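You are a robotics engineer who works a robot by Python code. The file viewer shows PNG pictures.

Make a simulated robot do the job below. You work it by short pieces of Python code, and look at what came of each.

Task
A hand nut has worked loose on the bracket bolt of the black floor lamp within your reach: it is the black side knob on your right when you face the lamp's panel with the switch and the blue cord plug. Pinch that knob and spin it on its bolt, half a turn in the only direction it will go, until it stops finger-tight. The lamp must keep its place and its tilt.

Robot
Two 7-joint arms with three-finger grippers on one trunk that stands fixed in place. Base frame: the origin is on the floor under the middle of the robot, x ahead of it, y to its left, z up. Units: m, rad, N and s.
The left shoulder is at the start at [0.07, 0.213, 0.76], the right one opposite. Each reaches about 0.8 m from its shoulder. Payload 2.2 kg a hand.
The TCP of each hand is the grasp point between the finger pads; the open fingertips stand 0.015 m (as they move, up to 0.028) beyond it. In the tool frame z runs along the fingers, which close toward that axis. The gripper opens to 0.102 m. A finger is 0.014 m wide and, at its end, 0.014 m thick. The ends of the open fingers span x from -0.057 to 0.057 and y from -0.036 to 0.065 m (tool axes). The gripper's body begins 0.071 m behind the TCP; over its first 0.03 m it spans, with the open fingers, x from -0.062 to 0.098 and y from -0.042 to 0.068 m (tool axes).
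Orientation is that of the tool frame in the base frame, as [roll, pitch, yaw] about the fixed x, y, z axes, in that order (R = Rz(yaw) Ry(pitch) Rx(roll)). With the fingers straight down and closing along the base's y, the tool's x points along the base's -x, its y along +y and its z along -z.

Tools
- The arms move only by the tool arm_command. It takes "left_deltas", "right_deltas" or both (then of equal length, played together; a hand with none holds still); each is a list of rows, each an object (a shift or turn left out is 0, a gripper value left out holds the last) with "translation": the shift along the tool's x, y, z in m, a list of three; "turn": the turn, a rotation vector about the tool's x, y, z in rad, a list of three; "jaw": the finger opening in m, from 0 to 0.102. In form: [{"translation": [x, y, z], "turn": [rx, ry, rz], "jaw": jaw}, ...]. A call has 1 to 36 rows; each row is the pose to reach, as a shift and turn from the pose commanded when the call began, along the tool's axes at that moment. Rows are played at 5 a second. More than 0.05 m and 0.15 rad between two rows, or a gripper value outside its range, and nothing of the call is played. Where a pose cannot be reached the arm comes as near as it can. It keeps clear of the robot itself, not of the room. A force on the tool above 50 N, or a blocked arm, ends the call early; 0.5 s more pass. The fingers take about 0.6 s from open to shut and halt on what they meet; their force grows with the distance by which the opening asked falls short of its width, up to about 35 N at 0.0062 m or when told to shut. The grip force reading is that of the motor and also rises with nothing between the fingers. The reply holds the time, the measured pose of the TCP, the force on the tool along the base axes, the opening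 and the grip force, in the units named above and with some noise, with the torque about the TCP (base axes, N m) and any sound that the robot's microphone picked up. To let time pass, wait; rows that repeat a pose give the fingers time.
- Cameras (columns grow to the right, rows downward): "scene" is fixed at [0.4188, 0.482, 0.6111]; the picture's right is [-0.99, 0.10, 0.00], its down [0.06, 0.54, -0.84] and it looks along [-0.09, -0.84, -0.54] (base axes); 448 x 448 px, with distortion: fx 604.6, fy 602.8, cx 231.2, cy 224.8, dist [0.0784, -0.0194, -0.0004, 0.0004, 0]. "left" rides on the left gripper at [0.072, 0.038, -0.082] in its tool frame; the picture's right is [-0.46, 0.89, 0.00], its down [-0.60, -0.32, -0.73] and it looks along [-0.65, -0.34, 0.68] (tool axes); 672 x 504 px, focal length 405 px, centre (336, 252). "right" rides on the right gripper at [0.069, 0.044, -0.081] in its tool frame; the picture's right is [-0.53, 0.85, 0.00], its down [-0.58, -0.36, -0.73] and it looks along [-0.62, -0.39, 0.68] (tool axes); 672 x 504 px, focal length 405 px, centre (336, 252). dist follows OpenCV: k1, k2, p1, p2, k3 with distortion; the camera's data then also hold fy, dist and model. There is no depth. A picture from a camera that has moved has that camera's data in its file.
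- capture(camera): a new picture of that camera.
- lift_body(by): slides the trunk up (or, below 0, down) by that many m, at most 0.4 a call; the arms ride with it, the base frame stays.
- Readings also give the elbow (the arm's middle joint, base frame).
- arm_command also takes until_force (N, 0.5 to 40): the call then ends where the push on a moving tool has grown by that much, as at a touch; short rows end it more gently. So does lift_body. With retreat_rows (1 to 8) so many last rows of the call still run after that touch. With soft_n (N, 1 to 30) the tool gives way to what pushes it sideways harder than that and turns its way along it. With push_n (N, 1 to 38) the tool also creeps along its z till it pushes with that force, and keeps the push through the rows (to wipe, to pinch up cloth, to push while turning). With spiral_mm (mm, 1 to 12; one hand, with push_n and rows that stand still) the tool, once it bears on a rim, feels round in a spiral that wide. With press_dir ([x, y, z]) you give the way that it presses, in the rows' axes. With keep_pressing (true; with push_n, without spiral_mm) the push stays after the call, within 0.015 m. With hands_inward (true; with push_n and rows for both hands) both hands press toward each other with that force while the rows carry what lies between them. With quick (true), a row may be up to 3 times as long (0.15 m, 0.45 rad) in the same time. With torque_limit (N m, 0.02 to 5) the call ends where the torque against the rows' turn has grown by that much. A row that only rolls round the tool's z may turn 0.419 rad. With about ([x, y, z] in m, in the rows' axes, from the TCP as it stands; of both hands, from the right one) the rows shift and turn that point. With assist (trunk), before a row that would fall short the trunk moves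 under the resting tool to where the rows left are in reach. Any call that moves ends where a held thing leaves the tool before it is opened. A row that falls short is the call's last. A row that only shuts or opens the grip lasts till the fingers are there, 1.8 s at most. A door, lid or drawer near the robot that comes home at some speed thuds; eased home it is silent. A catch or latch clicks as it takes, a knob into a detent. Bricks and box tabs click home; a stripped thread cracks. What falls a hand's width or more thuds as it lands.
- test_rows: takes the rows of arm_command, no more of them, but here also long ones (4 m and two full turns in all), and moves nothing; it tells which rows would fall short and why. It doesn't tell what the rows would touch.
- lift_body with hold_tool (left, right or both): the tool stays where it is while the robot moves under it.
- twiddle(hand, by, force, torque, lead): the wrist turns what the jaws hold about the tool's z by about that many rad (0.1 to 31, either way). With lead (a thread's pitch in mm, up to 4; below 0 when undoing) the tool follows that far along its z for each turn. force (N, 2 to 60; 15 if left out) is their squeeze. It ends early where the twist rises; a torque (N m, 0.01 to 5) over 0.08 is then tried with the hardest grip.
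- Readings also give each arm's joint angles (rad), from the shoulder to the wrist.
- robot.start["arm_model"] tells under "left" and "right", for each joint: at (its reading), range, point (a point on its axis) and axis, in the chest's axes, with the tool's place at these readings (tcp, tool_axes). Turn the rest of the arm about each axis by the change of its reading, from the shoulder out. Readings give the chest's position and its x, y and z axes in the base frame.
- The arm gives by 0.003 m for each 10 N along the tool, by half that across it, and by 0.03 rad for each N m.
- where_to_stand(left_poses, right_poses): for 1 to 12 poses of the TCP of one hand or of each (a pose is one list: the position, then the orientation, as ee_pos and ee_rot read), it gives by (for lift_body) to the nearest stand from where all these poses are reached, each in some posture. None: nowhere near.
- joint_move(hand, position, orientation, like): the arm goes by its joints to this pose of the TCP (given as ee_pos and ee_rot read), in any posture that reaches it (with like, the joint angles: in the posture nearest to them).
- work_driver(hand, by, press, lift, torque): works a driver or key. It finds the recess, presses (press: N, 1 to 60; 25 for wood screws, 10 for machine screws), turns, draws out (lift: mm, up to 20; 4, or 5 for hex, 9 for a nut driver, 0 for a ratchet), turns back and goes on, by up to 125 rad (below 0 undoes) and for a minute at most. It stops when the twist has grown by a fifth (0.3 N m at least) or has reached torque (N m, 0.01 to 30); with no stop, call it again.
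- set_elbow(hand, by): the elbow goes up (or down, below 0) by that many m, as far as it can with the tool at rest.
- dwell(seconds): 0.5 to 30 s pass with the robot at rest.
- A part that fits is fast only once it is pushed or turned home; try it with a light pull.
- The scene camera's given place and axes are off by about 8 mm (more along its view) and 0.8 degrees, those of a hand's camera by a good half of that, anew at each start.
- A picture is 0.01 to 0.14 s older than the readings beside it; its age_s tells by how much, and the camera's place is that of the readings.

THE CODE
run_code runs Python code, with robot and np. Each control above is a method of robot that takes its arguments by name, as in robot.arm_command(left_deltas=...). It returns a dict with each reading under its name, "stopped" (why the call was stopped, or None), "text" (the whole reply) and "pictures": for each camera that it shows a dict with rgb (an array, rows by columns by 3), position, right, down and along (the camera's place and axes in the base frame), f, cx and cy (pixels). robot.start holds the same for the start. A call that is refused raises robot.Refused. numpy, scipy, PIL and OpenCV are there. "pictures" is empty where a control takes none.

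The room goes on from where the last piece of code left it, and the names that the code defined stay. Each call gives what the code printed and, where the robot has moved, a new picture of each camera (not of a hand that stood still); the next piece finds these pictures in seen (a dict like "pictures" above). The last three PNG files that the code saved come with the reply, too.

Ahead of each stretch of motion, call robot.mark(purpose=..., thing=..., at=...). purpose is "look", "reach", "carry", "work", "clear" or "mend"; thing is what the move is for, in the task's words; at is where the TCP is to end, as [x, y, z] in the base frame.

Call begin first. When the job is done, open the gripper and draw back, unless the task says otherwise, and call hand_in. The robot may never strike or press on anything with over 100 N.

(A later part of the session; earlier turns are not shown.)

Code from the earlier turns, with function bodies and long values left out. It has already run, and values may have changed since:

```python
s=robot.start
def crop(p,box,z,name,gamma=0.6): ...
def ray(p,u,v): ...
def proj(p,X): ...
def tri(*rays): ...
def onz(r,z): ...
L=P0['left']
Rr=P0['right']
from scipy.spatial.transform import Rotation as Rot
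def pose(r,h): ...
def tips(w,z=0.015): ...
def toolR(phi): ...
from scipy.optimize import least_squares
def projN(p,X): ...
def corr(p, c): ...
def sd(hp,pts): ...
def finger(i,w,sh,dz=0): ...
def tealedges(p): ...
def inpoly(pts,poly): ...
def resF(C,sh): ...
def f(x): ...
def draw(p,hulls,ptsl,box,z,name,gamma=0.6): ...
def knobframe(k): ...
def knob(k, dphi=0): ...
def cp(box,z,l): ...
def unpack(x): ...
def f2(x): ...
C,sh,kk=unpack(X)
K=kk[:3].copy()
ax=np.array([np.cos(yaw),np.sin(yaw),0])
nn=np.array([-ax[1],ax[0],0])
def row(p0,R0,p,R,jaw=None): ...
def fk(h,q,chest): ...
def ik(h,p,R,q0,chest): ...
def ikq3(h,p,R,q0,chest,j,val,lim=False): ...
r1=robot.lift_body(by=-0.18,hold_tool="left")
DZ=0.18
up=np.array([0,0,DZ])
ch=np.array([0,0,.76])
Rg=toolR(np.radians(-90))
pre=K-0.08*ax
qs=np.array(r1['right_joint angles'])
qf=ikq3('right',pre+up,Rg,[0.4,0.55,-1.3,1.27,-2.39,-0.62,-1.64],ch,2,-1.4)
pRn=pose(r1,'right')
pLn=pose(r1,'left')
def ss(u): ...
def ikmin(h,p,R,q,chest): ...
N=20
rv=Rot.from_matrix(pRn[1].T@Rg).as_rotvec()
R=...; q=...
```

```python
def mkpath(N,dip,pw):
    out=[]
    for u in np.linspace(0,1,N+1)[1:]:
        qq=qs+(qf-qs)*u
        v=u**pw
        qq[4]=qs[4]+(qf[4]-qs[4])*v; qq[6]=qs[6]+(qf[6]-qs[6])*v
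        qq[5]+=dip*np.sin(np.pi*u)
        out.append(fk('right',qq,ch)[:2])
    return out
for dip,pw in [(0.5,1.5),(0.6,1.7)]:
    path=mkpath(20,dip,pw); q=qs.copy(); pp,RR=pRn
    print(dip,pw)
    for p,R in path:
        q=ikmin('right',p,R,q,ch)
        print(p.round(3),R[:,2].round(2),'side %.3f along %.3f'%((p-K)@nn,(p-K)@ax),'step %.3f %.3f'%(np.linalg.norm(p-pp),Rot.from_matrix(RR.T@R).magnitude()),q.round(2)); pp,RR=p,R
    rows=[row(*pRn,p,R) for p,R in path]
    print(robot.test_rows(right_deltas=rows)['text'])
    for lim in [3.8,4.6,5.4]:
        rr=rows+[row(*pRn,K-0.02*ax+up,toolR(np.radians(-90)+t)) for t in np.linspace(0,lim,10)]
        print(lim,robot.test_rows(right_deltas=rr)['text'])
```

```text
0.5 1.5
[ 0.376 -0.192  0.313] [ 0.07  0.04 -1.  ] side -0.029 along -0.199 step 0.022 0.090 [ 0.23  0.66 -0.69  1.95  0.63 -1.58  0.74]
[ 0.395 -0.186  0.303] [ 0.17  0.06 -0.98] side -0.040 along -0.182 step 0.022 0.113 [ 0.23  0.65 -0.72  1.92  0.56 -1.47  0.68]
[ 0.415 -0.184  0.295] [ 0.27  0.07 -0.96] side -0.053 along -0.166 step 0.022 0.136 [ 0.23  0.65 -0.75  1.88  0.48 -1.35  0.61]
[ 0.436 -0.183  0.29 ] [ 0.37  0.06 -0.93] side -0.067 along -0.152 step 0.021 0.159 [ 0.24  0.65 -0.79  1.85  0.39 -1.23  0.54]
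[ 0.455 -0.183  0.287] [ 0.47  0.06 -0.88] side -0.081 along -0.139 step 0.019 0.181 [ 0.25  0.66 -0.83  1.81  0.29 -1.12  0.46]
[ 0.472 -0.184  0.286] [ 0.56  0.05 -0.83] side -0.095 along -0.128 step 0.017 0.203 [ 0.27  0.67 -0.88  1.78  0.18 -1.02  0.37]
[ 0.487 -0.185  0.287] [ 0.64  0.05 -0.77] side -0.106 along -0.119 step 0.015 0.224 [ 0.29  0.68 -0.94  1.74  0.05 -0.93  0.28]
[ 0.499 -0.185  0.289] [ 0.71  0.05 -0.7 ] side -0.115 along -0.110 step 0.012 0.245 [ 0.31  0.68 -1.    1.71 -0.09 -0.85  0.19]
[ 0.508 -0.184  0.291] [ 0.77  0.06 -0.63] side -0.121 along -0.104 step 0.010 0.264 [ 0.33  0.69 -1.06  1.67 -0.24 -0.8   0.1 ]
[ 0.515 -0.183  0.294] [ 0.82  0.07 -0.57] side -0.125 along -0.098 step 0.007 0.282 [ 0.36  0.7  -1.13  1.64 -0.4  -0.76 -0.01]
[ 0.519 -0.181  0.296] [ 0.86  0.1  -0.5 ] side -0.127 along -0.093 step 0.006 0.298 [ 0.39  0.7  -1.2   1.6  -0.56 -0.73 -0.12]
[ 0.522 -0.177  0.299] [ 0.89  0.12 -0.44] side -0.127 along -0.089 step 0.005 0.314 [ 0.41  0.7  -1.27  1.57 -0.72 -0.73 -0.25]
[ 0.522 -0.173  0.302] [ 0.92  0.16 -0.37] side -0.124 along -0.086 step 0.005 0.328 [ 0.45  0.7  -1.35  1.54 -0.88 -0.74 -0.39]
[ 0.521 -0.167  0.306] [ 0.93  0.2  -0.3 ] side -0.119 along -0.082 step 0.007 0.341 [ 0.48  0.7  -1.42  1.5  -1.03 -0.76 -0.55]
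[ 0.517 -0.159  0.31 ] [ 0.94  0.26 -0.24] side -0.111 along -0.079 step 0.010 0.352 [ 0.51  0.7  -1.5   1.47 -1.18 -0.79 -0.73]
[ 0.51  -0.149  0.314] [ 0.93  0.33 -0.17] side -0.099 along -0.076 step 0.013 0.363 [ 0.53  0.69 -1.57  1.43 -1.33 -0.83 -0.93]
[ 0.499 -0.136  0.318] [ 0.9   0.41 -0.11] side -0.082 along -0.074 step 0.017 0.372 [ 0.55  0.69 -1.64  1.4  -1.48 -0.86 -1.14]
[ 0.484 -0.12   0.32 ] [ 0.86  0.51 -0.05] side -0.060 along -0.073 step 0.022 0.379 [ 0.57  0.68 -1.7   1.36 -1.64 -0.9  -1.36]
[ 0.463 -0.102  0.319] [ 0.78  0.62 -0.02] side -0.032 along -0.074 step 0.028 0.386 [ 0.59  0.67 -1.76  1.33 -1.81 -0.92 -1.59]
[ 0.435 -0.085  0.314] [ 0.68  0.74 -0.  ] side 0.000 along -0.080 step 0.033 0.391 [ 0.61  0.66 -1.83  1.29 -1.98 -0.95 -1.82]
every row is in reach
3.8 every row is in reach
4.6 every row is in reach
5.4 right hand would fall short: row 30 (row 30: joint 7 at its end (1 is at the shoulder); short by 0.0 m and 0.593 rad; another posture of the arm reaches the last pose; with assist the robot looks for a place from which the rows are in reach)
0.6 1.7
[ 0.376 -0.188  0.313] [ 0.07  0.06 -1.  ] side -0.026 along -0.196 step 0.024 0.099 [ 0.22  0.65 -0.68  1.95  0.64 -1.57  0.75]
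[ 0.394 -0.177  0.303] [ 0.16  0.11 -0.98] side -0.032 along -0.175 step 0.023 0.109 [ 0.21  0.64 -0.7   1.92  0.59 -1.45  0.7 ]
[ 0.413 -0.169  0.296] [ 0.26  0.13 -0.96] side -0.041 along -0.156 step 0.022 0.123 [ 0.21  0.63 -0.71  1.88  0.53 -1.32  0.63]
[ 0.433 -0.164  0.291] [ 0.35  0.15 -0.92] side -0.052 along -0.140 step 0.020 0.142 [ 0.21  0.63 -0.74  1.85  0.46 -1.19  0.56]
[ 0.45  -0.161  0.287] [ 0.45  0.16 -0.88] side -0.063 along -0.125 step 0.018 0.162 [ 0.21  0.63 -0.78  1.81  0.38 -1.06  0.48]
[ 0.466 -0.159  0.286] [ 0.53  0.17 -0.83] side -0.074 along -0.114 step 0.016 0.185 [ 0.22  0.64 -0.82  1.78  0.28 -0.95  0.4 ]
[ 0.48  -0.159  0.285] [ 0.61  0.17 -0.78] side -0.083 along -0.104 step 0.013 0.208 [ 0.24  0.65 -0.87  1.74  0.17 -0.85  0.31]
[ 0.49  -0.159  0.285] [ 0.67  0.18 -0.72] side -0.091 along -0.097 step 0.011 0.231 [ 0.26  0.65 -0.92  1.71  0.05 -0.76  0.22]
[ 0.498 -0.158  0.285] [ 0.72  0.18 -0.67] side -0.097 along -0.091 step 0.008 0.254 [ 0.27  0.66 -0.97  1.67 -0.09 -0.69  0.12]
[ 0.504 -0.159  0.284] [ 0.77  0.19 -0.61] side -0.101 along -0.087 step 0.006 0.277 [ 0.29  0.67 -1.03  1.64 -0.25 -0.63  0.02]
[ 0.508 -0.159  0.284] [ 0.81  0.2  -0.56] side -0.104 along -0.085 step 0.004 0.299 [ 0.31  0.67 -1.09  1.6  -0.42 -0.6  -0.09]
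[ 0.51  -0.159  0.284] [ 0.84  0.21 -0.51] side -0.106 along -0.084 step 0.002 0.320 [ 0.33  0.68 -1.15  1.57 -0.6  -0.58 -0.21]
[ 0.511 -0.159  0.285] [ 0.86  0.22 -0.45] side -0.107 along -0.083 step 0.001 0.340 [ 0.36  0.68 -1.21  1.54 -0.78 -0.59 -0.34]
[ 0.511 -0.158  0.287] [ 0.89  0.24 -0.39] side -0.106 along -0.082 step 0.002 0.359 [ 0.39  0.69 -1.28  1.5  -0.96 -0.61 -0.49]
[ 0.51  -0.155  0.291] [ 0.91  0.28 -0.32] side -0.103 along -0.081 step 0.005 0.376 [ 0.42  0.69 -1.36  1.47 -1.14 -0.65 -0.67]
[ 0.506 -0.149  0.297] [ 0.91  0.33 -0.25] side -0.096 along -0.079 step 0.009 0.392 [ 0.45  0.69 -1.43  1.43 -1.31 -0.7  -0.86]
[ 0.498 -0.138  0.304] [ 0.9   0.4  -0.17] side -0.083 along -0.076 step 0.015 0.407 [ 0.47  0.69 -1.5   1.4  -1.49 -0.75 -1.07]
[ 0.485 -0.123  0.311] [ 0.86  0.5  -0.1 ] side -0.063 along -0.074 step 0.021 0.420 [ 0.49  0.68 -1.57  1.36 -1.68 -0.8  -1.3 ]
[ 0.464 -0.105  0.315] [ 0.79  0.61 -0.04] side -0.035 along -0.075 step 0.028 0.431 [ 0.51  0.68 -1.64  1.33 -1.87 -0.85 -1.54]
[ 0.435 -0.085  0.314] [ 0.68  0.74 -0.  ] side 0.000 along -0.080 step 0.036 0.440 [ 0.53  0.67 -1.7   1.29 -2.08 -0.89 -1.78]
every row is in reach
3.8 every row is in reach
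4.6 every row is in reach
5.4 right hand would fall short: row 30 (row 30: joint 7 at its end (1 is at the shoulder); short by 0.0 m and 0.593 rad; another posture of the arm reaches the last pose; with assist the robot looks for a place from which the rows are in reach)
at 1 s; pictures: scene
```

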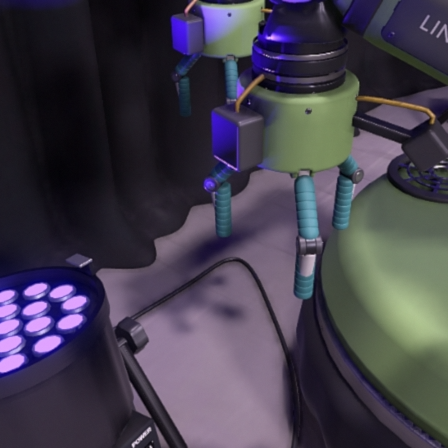

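```python
PH=np.radians(-210); Rg=toolR(PH)
qf=ikq3('right',pre+up,Rg,[0.4,0.55,-1.3,1.27,0.75,0.62,-0.6],ch,2,-1.4); print(qf)
N=20
us=np.linspace(0,1,N+1)[1:]; us=0.6*us+0.4*ss(us)
p_e0=pRn[0]-fk('right',qs,ch)[0]; R_e0=Rot.from_matrix(fk('right',qs,ch)[1].T@pRn[1]).as_rotvec()
path=[]
for u in us:
    p,R,_=fk('right',qs+(qf-qs)*u,ch); path.append((p+p_e0*(1-u),R@Rot.from_rotvec(R_e0*(1-u)).as_matrix()))
q=qs.copy(); pp,RR=pRn
for p,R in path:
    q=ikmin('right',p,R,q,ch); cam=p+R@[0.09,0.057,-0.09]
    print(p.round(3),R[:,2].round(2),'side %.3f along %.3f'%((p-K)@nn,(p-K)@ax),'step %.3f %.3f'%(np.linalg.norm(p-pp),Rot.from_matrix(RR.T@R).magnitude()),q.round(2),'cam',cam.round(3)); pp,RR=p,R
rows=[row(*pRn,p,R) for p,R in path]
lrows=[row(*pLn,pLn[0]+up*u,pLn[1]) for u in us]
print(robot.test_rows(right_deltas=rows,left_deltas=lrows)['text'])
for lim in [4.2,-3.0]:
    rr=rows+[row(*pRn,K-0.02*ax+up,toolR(PH+t)) for t in np.linspace(0,lim,8)]
    print(lim,robot.test_rows(right_deltas=rr)['text'])
ql=np.array(r1['left_joint angles'])
for u in us[::3]:
    ql=ik('left',pLn[0]+up*u,pLn[1],ql,ch); print(ql.round(2),fk('left',ql,ch)[2][3])
```

```text
[ 0.3599  0.6693 -1.4     1.293   0.8017  0.7716 -0.62  ]
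[ 0.367 -0.191  0.316] [ 0.03  0.04 -1.  ] side -0.022 along -0.204 step 0.015 0.074 [ 0.24  0.66 -0.69  1.96  0.67 -1.62  0.73] cam [ 0.271 -0.143  0.406]
[ 0.374 -0.179  0.308] [ 0.06  0.1  -0.99] side -0.019 along -0.190 step 0.017 0.085 [ 0.23  0.65 -0.7   1.93  0.67 -1.54  0.67] cam [ 0.272 -0.14   0.395]
[ 0.381 -0.165  0.299] [ 0.1   0.15 -0.98] side -0.015 along -0.175 step 0.018 0.094 [ 0.22  0.64 -0.71  1.9   0.67 -1.44  0.59] cam [ 0.274 -0.138  0.384]
[ 0.389 -0.151  0.291] [ 0.14  0.21 -0.97] side -0.011 along -0.159 step 0.018 0.102 [ 0.21  0.63 -0.72  1.87  0.67 -1.33  0.51] cam [ 0.276 -0.135  0.371]
[ 0.397 -0.136  0.283] [ 0.19  0.28 -0.94] side -0.007 along -0.143 step 0.018 0.108 [ 0.2   0.62 -0.74  1.84  0.67 -1.22  0.42] cam [ 0.278 -0.133  0.356]
[ 0.405 -0.122  0.277] [ 0.24  0.34 -0.91] side -0.003 along -0.127 step 0.018 0.114 [ 0.19  0.61 -0.75  1.8   0.68 -1.1   0.33] cam [ 0.281 -0.13   0.341]
[ 0.413 -0.108  0.272] [ 0.28  0.41 -0.87] side 0.000 along -0.112 step 0.016 0.117 [ 0.18  0.6  -0.76  1.76  0.69 -0.97  0.23] cam [ 0.285 -0.128  0.324]
[ 0.42  -0.096  0.268] [ 0.33  0.47 -0.82] side 0.004 along -0.098 step 0.015 0.120 [ 0.18  0.6  -0.78  1.72  0.72 -0.84  0.12] cam [ 0.289 -0.126  0.308]
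[ 0.426 -0.085  0.266] [ 0.38  0.52 -0.76] side 0.006 along -0.086 step 0.013 0.122 [ 0.17  0.59 -0.8   1.68  0.75 -0.7   0.  ] cam [ 0.295 -0.125  0.291]
[ 0.432 -0.077  0.265] [ 0.43  0.57 -0.7 ] side 0.008 along -0.076 step 0.010 0.123 [ 0.17  0.6  -0.84  1.64  0.8  -0.56 -0.12] cam [ 0.301 -0.123  0.275]
[ 0.436 -0.07   0.266] [ 0.47  0.61 -0.63] side 0.009 along -0.068 step 0.008 0.124 [ 0.19  0.61 -0.89  1.6   0.86 -0.41 -0.25] cam [ 0.307 -0.123  0.26 ]
[ 0.44  -0.065  0.269] [ 0.52  0.65 -0.56] side 0.009 along -0.062 step 0.006 0.123 [ 0.22  0.63 -0.98  1.56  0.96 -0.24 -0.38] cam [ 0.315 -0.123  0.247]
[ 0.442 -0.063  0.273] [ 0.55  0.68 -0.48] side 0.009 along -0.059 step 0.005 0.121 [ 0.3   0.66 -1.14  1.52  1.06 -0.04 -0.48] cam [ 0.323 -0.124  0.235]
[ 0.444 -0.063  0.277] [ 0.59  0.7  -0.4 ] side 0.008 along -0.057 step 0.005 0.118 [ 0.4   0.69 -1.32  1.48  1.09  0.16 -0.5 ] cam [ 0.331 -0.126  0.226]
[ 0.444 -0.064  0.283] [ 0.62  0.72 -0.33] side 0.007 along -0.058 step 0.006 0.114 [ 0.42  0.69 -1.39  1.44  1.02  0.31 -0.5 ] cam [ 0.339 -0.128  0.218]
[ 0.444 -0.067  0.289] [ 0.64  0.73 -0.25] side 0.006 along -0.061 step 0.007 0.109 [ 0.42  0.68 -1.41  1.4   0.96  0.43 -0.51] cam [ 0.347 -0.131  0.213]
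[ 0.442 -0.071  0.296] [ 0.65  0.73 -0.18] side 0.004 along -0.064 step 0.008 0.102 [ 0.41  0.68 -1.42  1.37  0.91  0.53 -0.53] cam [ 0.354 -0.135  0.21 ]
[ 0.44  -0.075  0.303] [ 0.67  0.74 -0.11] side 0.003 along -0.069 step 0.008 0.094 [ 0.39  0.68 -1.42  1.34  0.87  0.62 -0.56] cam [ 0.36  -0.14   0.208]
[ 0.437 -0.08   0.309] [ 0.67  0.74 -0.05] side 0.001 along -0.075 step 0.008 0.084 [ 0.38  0.67 -1.42  1.32  0.84  0.7  -0.59] cam [ 0.366 -0.144  0.207]
[ 0.435 -0.085  0.314] [ 0.68  0.74 -0.  ] side -0.000 along -0.080 step 0.008 0.073 [ 0.37  0.67 -1.41  1.29  0.81  0.77 -0.62] cam [ 0.37  -0.148  0.208]
every row is in reach
4.2 every row is in reach
-3.0 right hand would fall short: row 26 (row 26: the arm would meet the robot's body; short by 0.0 m and 4.974 rad; another posture of the arm reaches the last pose; with assist the robot looks for a place from which the rows are in reach)
[-0.05 -0.17 -0.32  2.01 -0.19 -2.01  0.23] [0.0836 0.154  0.4632]
[-0.08 -0.4  -0.19  2.06 -0.45 -2.01 -0.04] [0.0755 0.0905 0.4831]
[-0.11 -0.4  -0.23  2.15 -0.48 -2.01 -0.04] [0.0677 0.0893 0.4836]
[-0.14 -0.4  -0.29  2.24 -0.52 -2.01 -0.04] [0.0601 0.0879 0.4844]
[-0.16 -0.4  -0.35  2.33 -0.56 -2.01 -0.05] [0.0538 0.0864 0.4854]
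[-0.17 -0.4  -0.41  2.4  -0.61 -2.01 -0.06] [0.0492 0.085  0.4863]
[-0.18 -0.4  -0.45  2.45 -0.65 -2.01 -0.07] [0.0465 0.0838 0.4871]
at 1 s; pictures: scene
```

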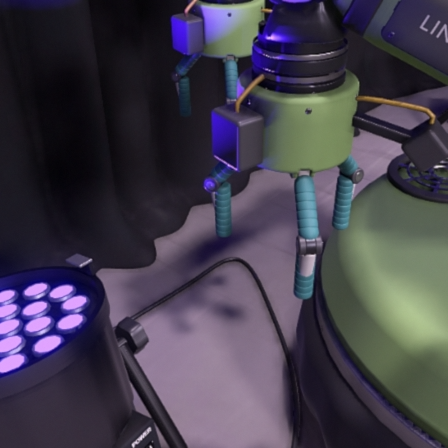

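```python
def unwrap(rows):
    prev=np.zeros(3); out=[]
    for r_ in rows:
        v=np.array(r_['turn']); a=np.linalg.norm(v)
        if a>1e-6:
            c=[v/a*(a+2*np.pi*k) for k in (-1,0,1)]; v=min(c,key=lambda z:np.linalg.norm(z-prev))
        prev=v; out.append({**r_,'turn':[float(t) for t in v]})
    return out
for lim,n_ in [(5.6,15),(-4.2,15)]:
    rr=rows+[row(*pRn,K-0.02*ax+up,toolR(PH+t)) for t in np.linspace(0,lim,n_)]
    print(lim,robot.test_rows(right_deltas=unwrap(rr))['text'])
```

```text
5.6 every row is in reach
-4.2 right hand would fall short: row 33, 34, 35 (row 33: joint 7 at its end (1 is at the shoulder); short by 0.001 m and 0.07 rad; another posture of the arm reaches the last pose; with assist the robot looks for a place from which the rows are in reach)
at 1 s; pictures: scene
```

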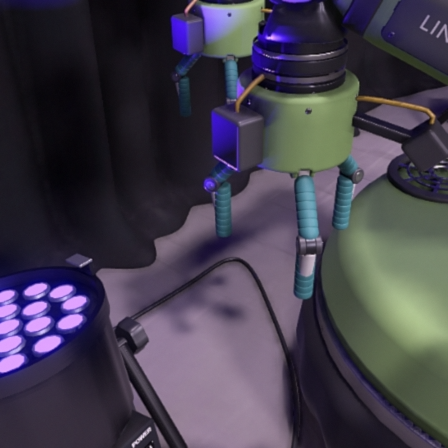

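```python
ql0=np.array(r1['left_joint angles'])
for v in [-1.0,-1.2,-1.4,-1.6,-1.8]:
    q=ikq3('left',pLn[0]+up,pLn[1],[0.5,1.0,v,2.0,1.0,-1.8,1.5],ch,2,v); print(q.round(2),fk('left',q,ch)[2][3])
for v in [1.0,1.4]:
    q=ikq3('left',pLn[0]+up,pLn[1],[0.5,1.0,v,2.0,1.0,-1.8,1.5],ch,2,v); print(q.round(2),fk('left',q,ch)[2][3])
```

```text
[ 0.91  0.49 -1.    2.27  1.22 -2.08  1.52] [0.2988 0.3332 0.6018]
[ 1.1   0.57 -1.2   2.27  1.32 -1.89  1.58] [0.3138 0.3539 0.6478]
[ 1.29  0.62 -1.4   2.27  1.4  -1.72  1.62] [0.3238 0.3644 0.6926]
[ 1.48  0.63 -1.6   2.27  1.47 -1.55  1.64] [0.3301 0.367  0.7368]
[ 1.68  0.61 -1.8   2.27  1.53 -1.39  1.65] [0.333  0.3622 0.7816]
[ 0.91 -1.48  1.    2.26  1.67 -4.74  2.37] [ 0.1193 -0.085   0.7412]
[ 1.6   0.43  1.4   4.41  1.55 -4.87 -1.7 ] [0.3327 0.3638 0.7728]
at 1 s; pictures: none, as the robot has not moved
```

```python
def camtool(h,r_,pic):
    p,R=pose(r_,h); pc=corr(pic,C[h]); return R.T@(pc['position']-p),R.T@np.c_[pc['right'],pc['down'],pc['along']]
CT={'left':camtool('left',s,L),'right':camtool('right',s,Rr)}
def camat(h,p,R):
    t,M=CT[h]; M=R@M; return {'position':p+R@t,'right':M[:,0],'down':M[:,1],'along':M[:,2],'f':405.4,'cx':336.,'cy':252.}
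prof=np.array([[.295,0],[.29,.09],[.275,.18],[.263,.225],[.241,.272],[.218,.29],[.15,.33],[.1,.35],[.1,.7]])
pf=np.vstack([np.linspace(prof[i],prof[i+1],20) for i in range(len(prof)-1)])
def dbase(X): return np.linalg.norm(pf-[np.hypot(X[0],X[1]),X[2]],axis=1).min()
chl=ch-up
def g(q):
    p,R,pts=fk('left',q,chl); uv=proj(camat('left',p,R),K)
    rl=lambda v:max(v,0)
    return np.r_[(q-ql0)*[1,1,1,1,.6,.6,.4],(uv-[336,200])/60,50*rl(.125-dbase(pts[3])),50*rl(.31-p[2]),50*rl(.25-np.hypot(p[0]-.58,p[1]-.07)),10*rl(-1.85-q[5]),50*rl(.08-p[1]),50*rl(p[1]-.14),10*rl(q[3]-2.35)]
o=least_squares(g,ql0+[.3,.3,-.3,0,.3,.2,.3]); qlf=o.x
p,R,pts=fk('left',qlf,chl); print(qlf.round(2),p,R[:,2],'elbow',pts[3],dbase(pts[3]),'wrist',pts[5],'cam',camat('left',p,R)['position'],proj(camat('left',p,R),K))
for u in np.linspace(0,1,6):
    p,R,pts=fk('left',ql0+(qlf-ql0)*u,ch); print(p.round(3),pts[3].round(3))
```

```text
[ 0.18  0.42 -0.28  2.36  1.1  -1.85  1.49] [0.3317 0.0799 0.3083] [ 0.0157 -0.5748 -0.8181] elbow [0.1473 0.3289 0.3108] 0.12455650931343543 wrist [0.3283 0.2027 0.483 ] cam [0.2509 0.1128 0.3748] [339.6553 201.5925]
[0.339 0.087 0.336] [0.096 0.192 0.459]
[0.352 0.086 0.357] [0.107 0.22  0.459]
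[0.359 0.084 0.385] [0.118 0.248 0.463]
[0.359 0.082 0.417] [0.129 0.275 0.469]
[0.35  0.08  0.453] [0.139 0.302 0.479]
[0.332 0.08  0.488] [0.147 0.329 0.491]
at 1 s; pictures: none, as the robot has not moved
```

```python
import warnings; warnings.filterwarnings('ignore')
def eul(R): return [float(v) for v in Rot.from_matrix(R).as_euler('xyz')]
pl,Rl,_=fk('left',qlf,ch)
robot.mark(purpose="clear",thing="idle left hand, so the trunk can sink to the side knob",at=[float(v) for v in pl])
r2=robot.joint_move(hand="left",position=[float(v) for v in pl],orientation=eul(Rl),like=[float(v) for v in qlf])
print(r2['stopped'],r2['left_ee_pos'],r2['left_joint angles'],r2['left_elbow'])
if r2['stopped'] is None:
    robot.mark(purpose="reach",thing="black side knob (hand nut) of the floor lamp",at=[float(v) for v in pre])
    r3=robot.joint_move(hand="right",position=[float(v) for v in pre+up],orientation=eul(Rg),like=[float(v) for v in qf])
    print(r3['text'])
```

```text
None [0.3315, 0.0799, 0.4884] [0.269, 0.613, -0.422, 2.361, 1.196, -1.658, 1.595] [0.1602, 0.3766, 0.5209]
t: 6.9
left_ee_pos: [0.3325, 0.0799, 0.4876]
left_ee_rot: [-2.6, -0.298, -2.658]
left_force: [0.1, 0.5, 0.3]
left_ft_torque: [0.03, 0.0, 0.01]
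left_width: 0.0998
left_grasp_force: 0.1
left_joint angles: [0.271, 0.613, -0.422, 2.36, 1.197, -1.66, 1.593]
left_elbow: [0.1638, 0.3764, 0.5193]
right_ee_pos: [0.4345, -0.0841, 0.3147]
right_ee_rot: [-1.579, 1.046, -0.75]
right_force: [-0.8, 0.0, 0.4]
right_ft_torque: [0.03, -0.01, -0.01]
right_width: 0.0998
right_grasp_force: 0.0
right_joint angles: [0.321, 0.672, -1.33, 1.312, 0.74, 0.735, -0.592]
right_elbow: [0.1562, -0.3778, 0.5222]
trunk travel left (down, up): [-0.295, 0.645]
chest position: [0.0002, -0.0001, 0.7574]
chest axes: [[1.0, 0.0, 0.0], [0.0, 1.0, 0.0], [0.0, 0.0, 1.0]]
at 7 s; pictures: scene, right, left
```

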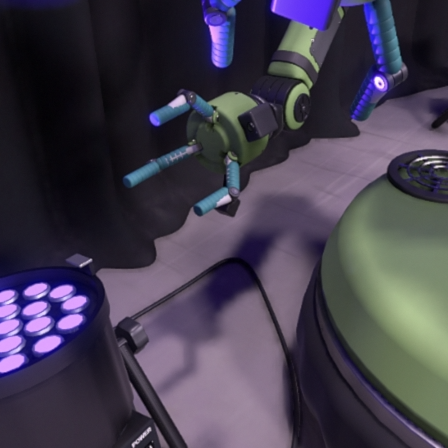

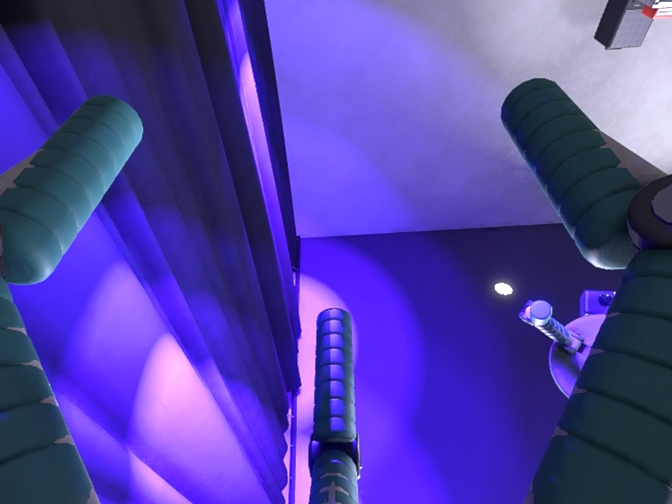

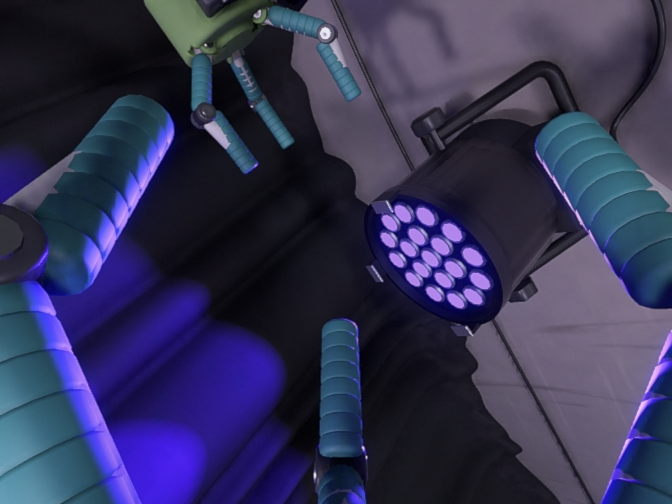

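```python
P1=dict(seen); st1=r3
pR1=pose(r3,'right'); pL1=pose(r3,'left')
for k,box,z,nm in [('scene',(110,70,290,230),6,'a.png'),('left',(180,0,480,190),4,'b.png')]:
    pc=corr(P1[k],C[k])
    hl=[projN(pc,finger(i,.0998,sh)@pR1[1].T+pR1[0]) for i in range(3)]+[projN(pc,knob(kk))]
    draw(P1[k],hl,[projN(pc,[camat('right',*pR1)['position']])],box,z,nm)
Sc=corr(P1['scene'],C['scene']); camp=camat('right',*pR1)['position']; print(camp)
for rr_ in [0.09,0.10,0.11,0.12]:
    X_=pR1[0]+pR1[1]@[rr_*np.cos(.567),rr_*np.sin(.567),-0.09]; print(rr_,X_,proj(Sc,X_))
crop(P1['scene'],(200,180,260,230),14,'c.png',0.5)
```

```text
[ 0.3774 -0.1385  0.237 ]
0.09 [ 0.3706 -0.1481  0.2252] [225.1494 204.549 ]
0.1 [ 0.3702 -0.1478  0.2152] [225.5237 211.5487]
0.11 [ 0.3699 -0.1476  0.2052] [225.8927 218.4491]
0.12 [ 0.3696 -0.1473  0.1952] [226.2564 225.2527]
at 7 s; pictures: a.png, b.png, c.png
```

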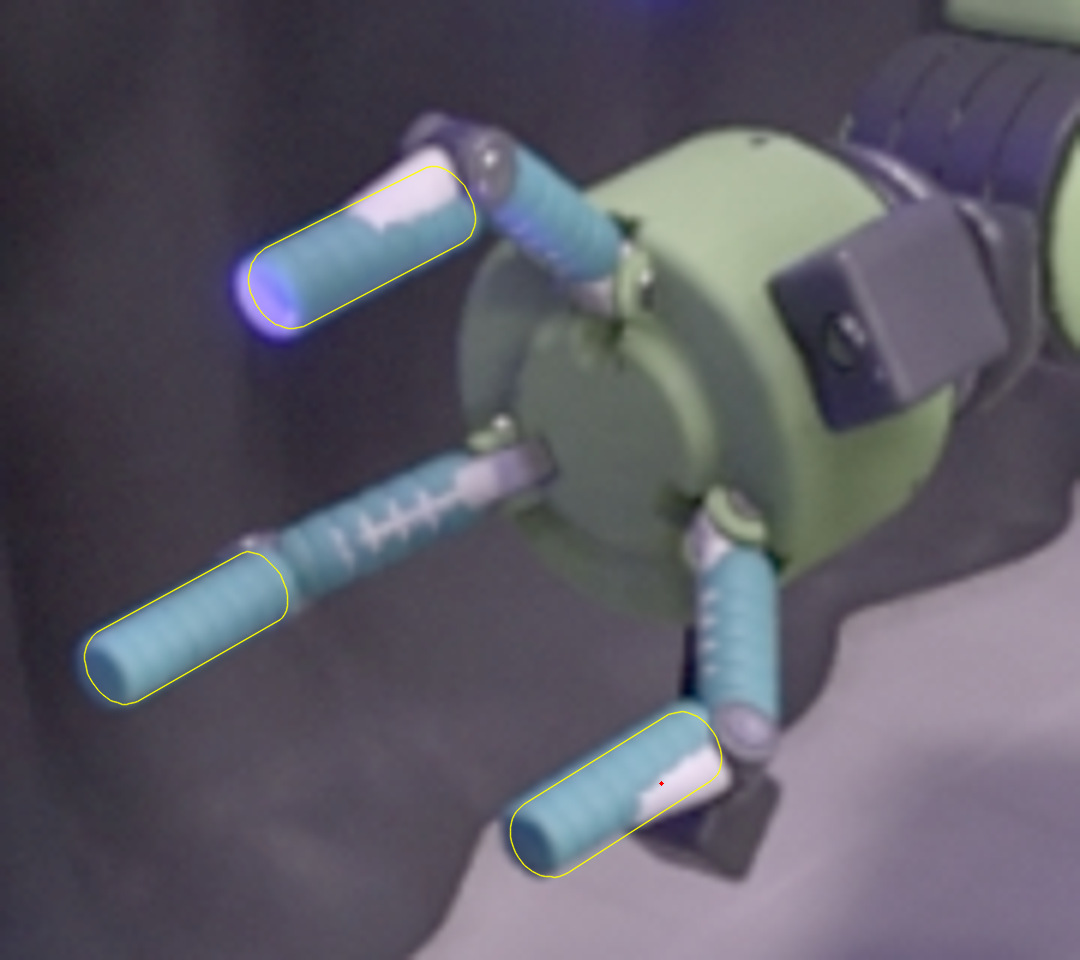

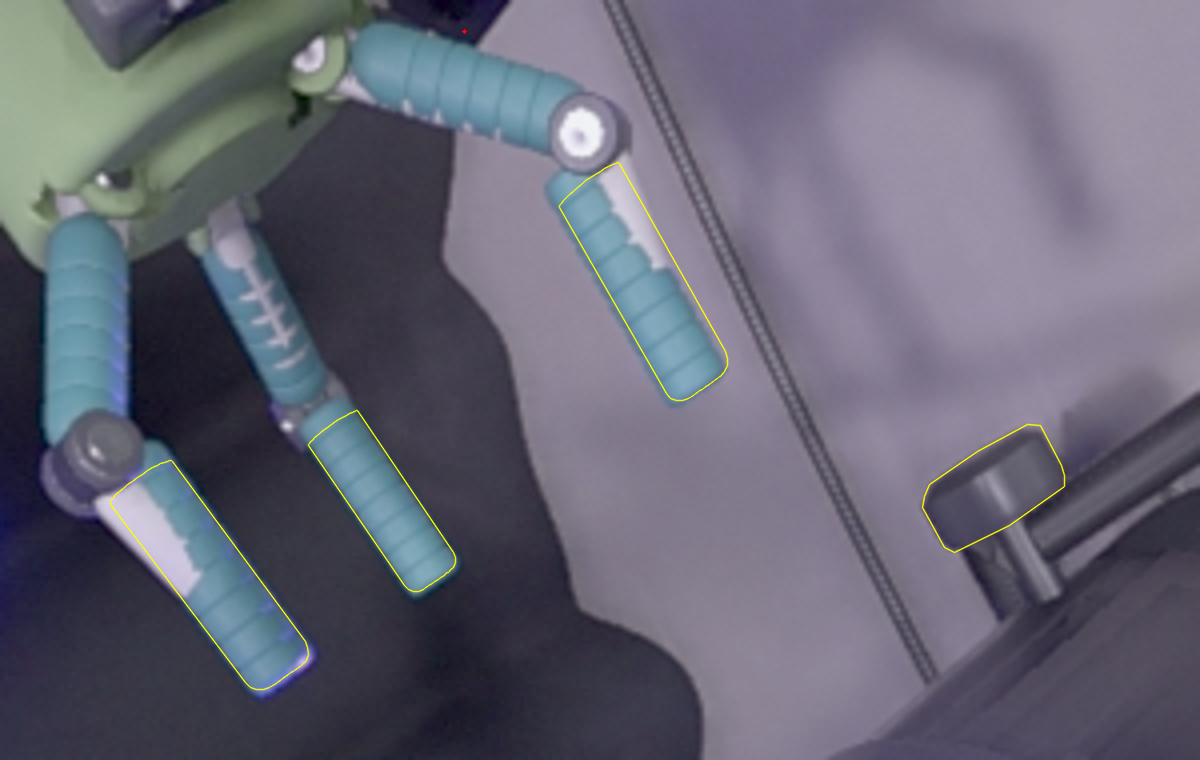

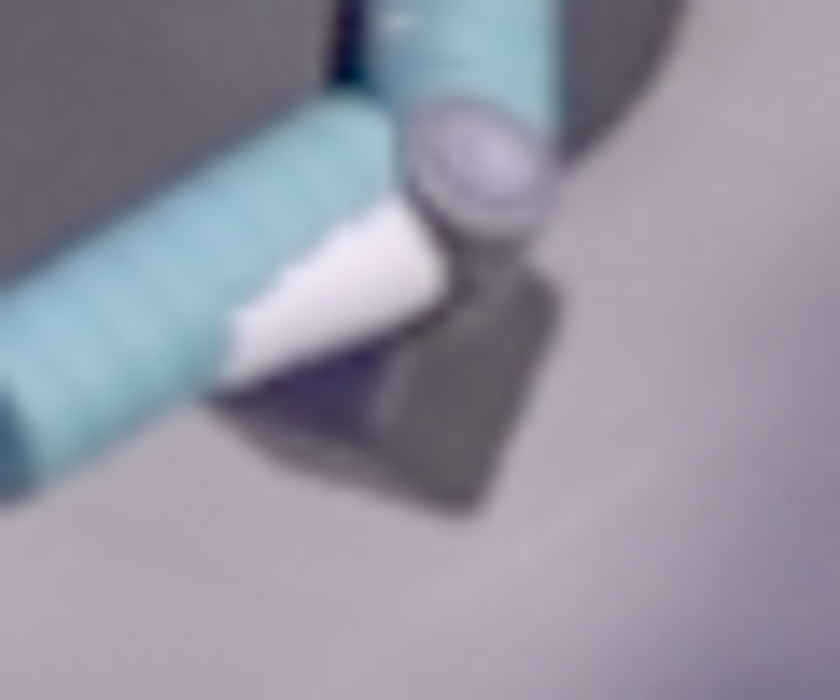

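```python
robot.mark(purpose="reach",thing="black side knob (hand nut) of the floor lamp",at=[float(v) for v in pre])
r4=robot.lift_body(by=-0.18)
print(r4['text'])
```

```text
t: 9.7
left_ee_pos: [0.3312, 0.0801, 0.3094]
left_ee_rot: [-2.6, -0.298, -2.658]
left_force: [-0.9, 0.3, -0.3]
left_ft_torque: [-0.02, 0.02, -0.01]
left_width: 0.0998
left_grasp_force: 0.0
left_joint angles: [0.272, 0.62, -0.429, 2.36, 1.197, -1.651, 1.595]
left_elbow: [0.167, 0.3776, 0.3414]
right_ee_pos: [0.4343, -0.0838, 0.1357]
right_ee_rot: [-1.579, 1.046, -0.748]
right_force: [-0.3, -1.0, 0.4]
right_ft_torque: [-0.04, 0.0, 0.03]
right_width: 0.0998
right_grasp_force: 0.1
right_joint angles: [0.33, 0.672, -1.344, 1.309, 0.754, 0.742, -0.6]
right_elbow: [0.1585, -0.3781, 0.3424]
trunk travel left (down, up): [-0.115, 0.825]
chest position: [0.0004, -0.0009, 0.5782]
chest axes: [[1.0, 0.0, 0.0], [0.0, 1.0, 0.0], [0.0, 0.0, 1.0]]
at 10 s; pictures: scene, right, left
```

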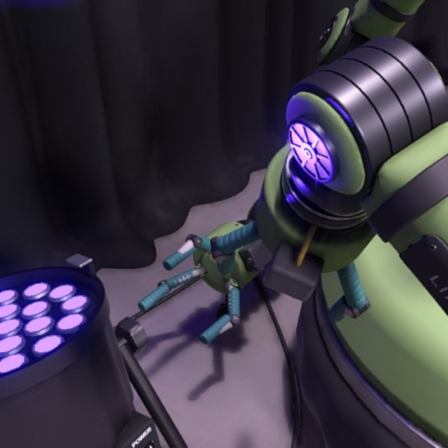

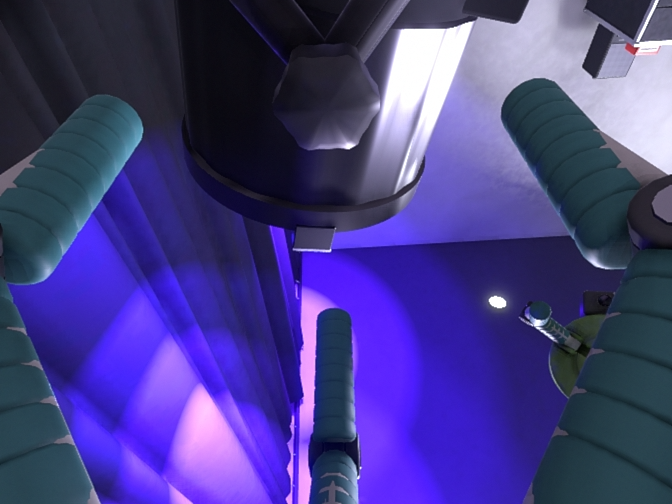

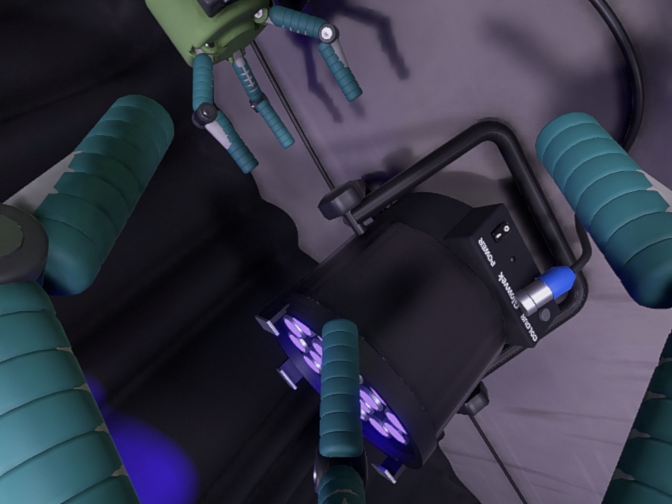

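```python
P2=dict(seen); pR2=pose(r4,'right'); pL2=pose(r4,'left')
draw(P2['right'],[projN(corr(P2['right'],C['right']),knob(kk))],[],(255,25,400,165),8,'a.png',0.5)
draw(P2['left'],[projN(corr(P2['left'],C['left']),knob(kk))],[],(305,165,390,250),12,'b.png',0.5)
crop(P2['right'],(255,25,400,165),8,'c.png',0.5)
```

```text
at 10 s; pictures: a.png, b.png, c.png
```

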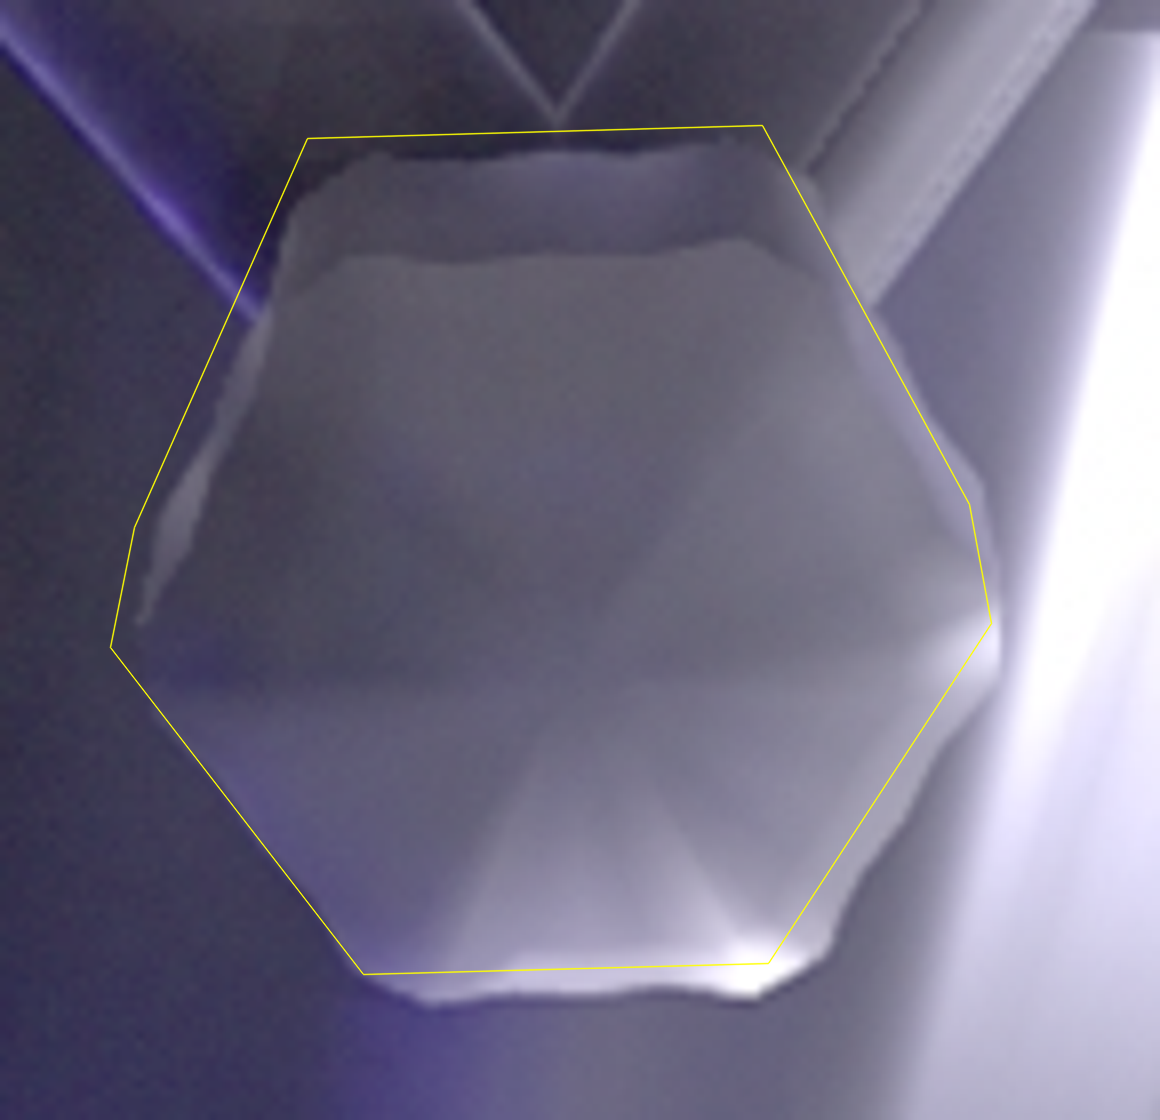

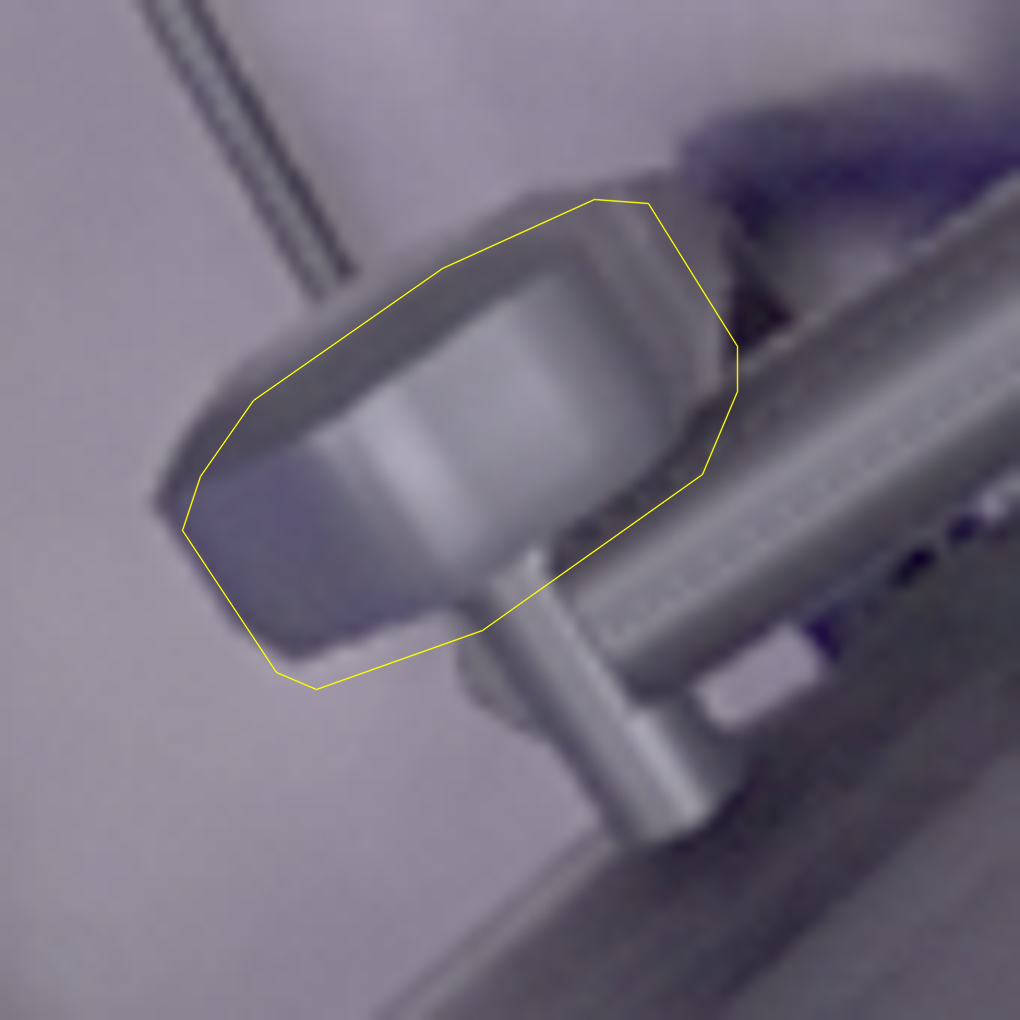

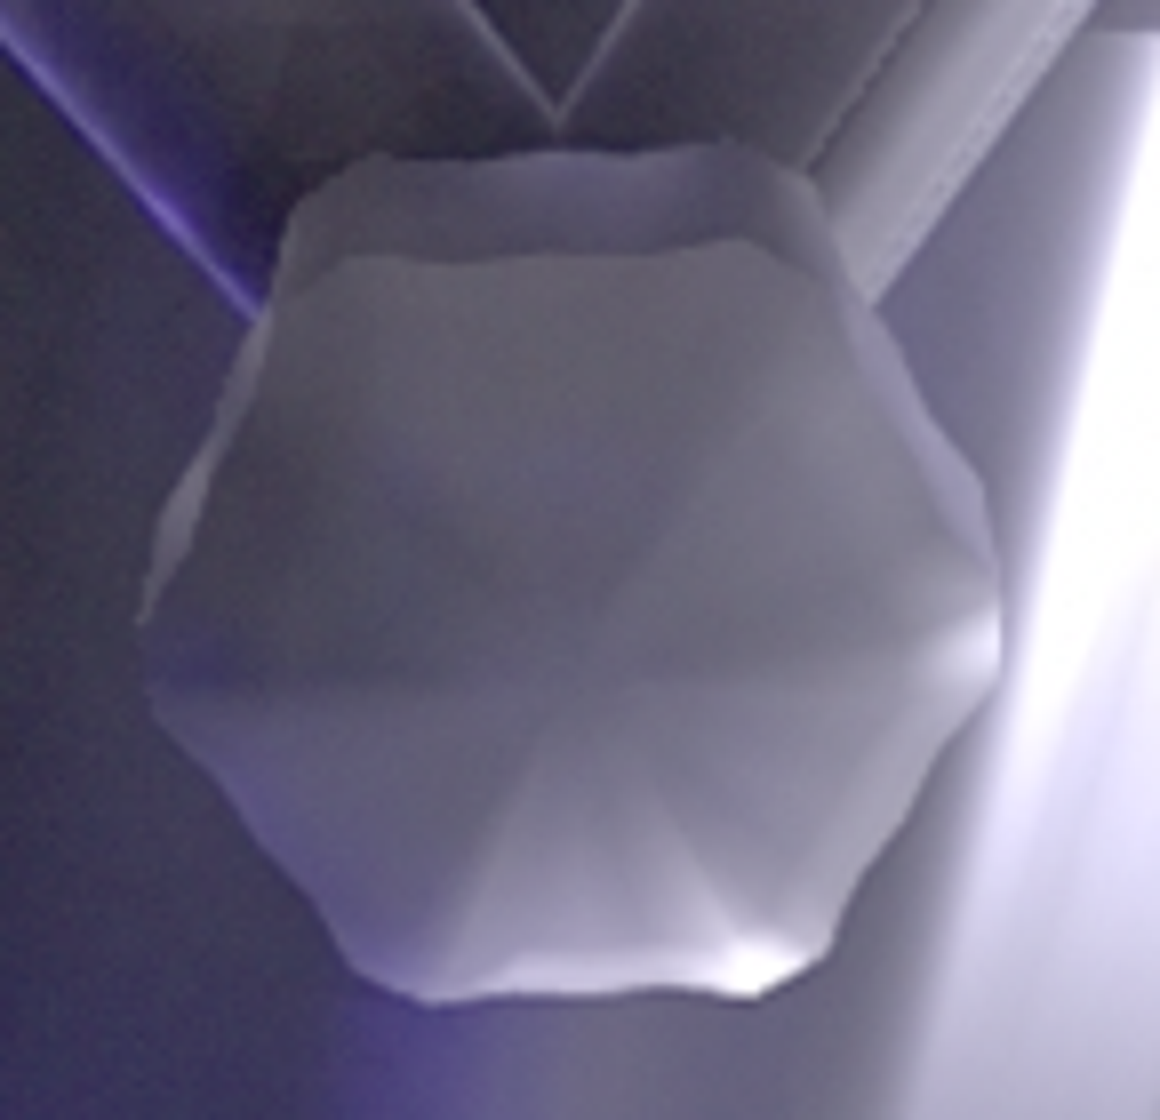

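```python
crop(P2['left'],(450,370,505,425),14,'a.png',0.5)
crop(P1['left'],(500,265,550,315),14,'b.png',0.5)
crop(P1['left'],(400,95,460,155),14,'c.png',0.5)
```

```text
at 10 s; pictures: a.png, b.png, c.png
```

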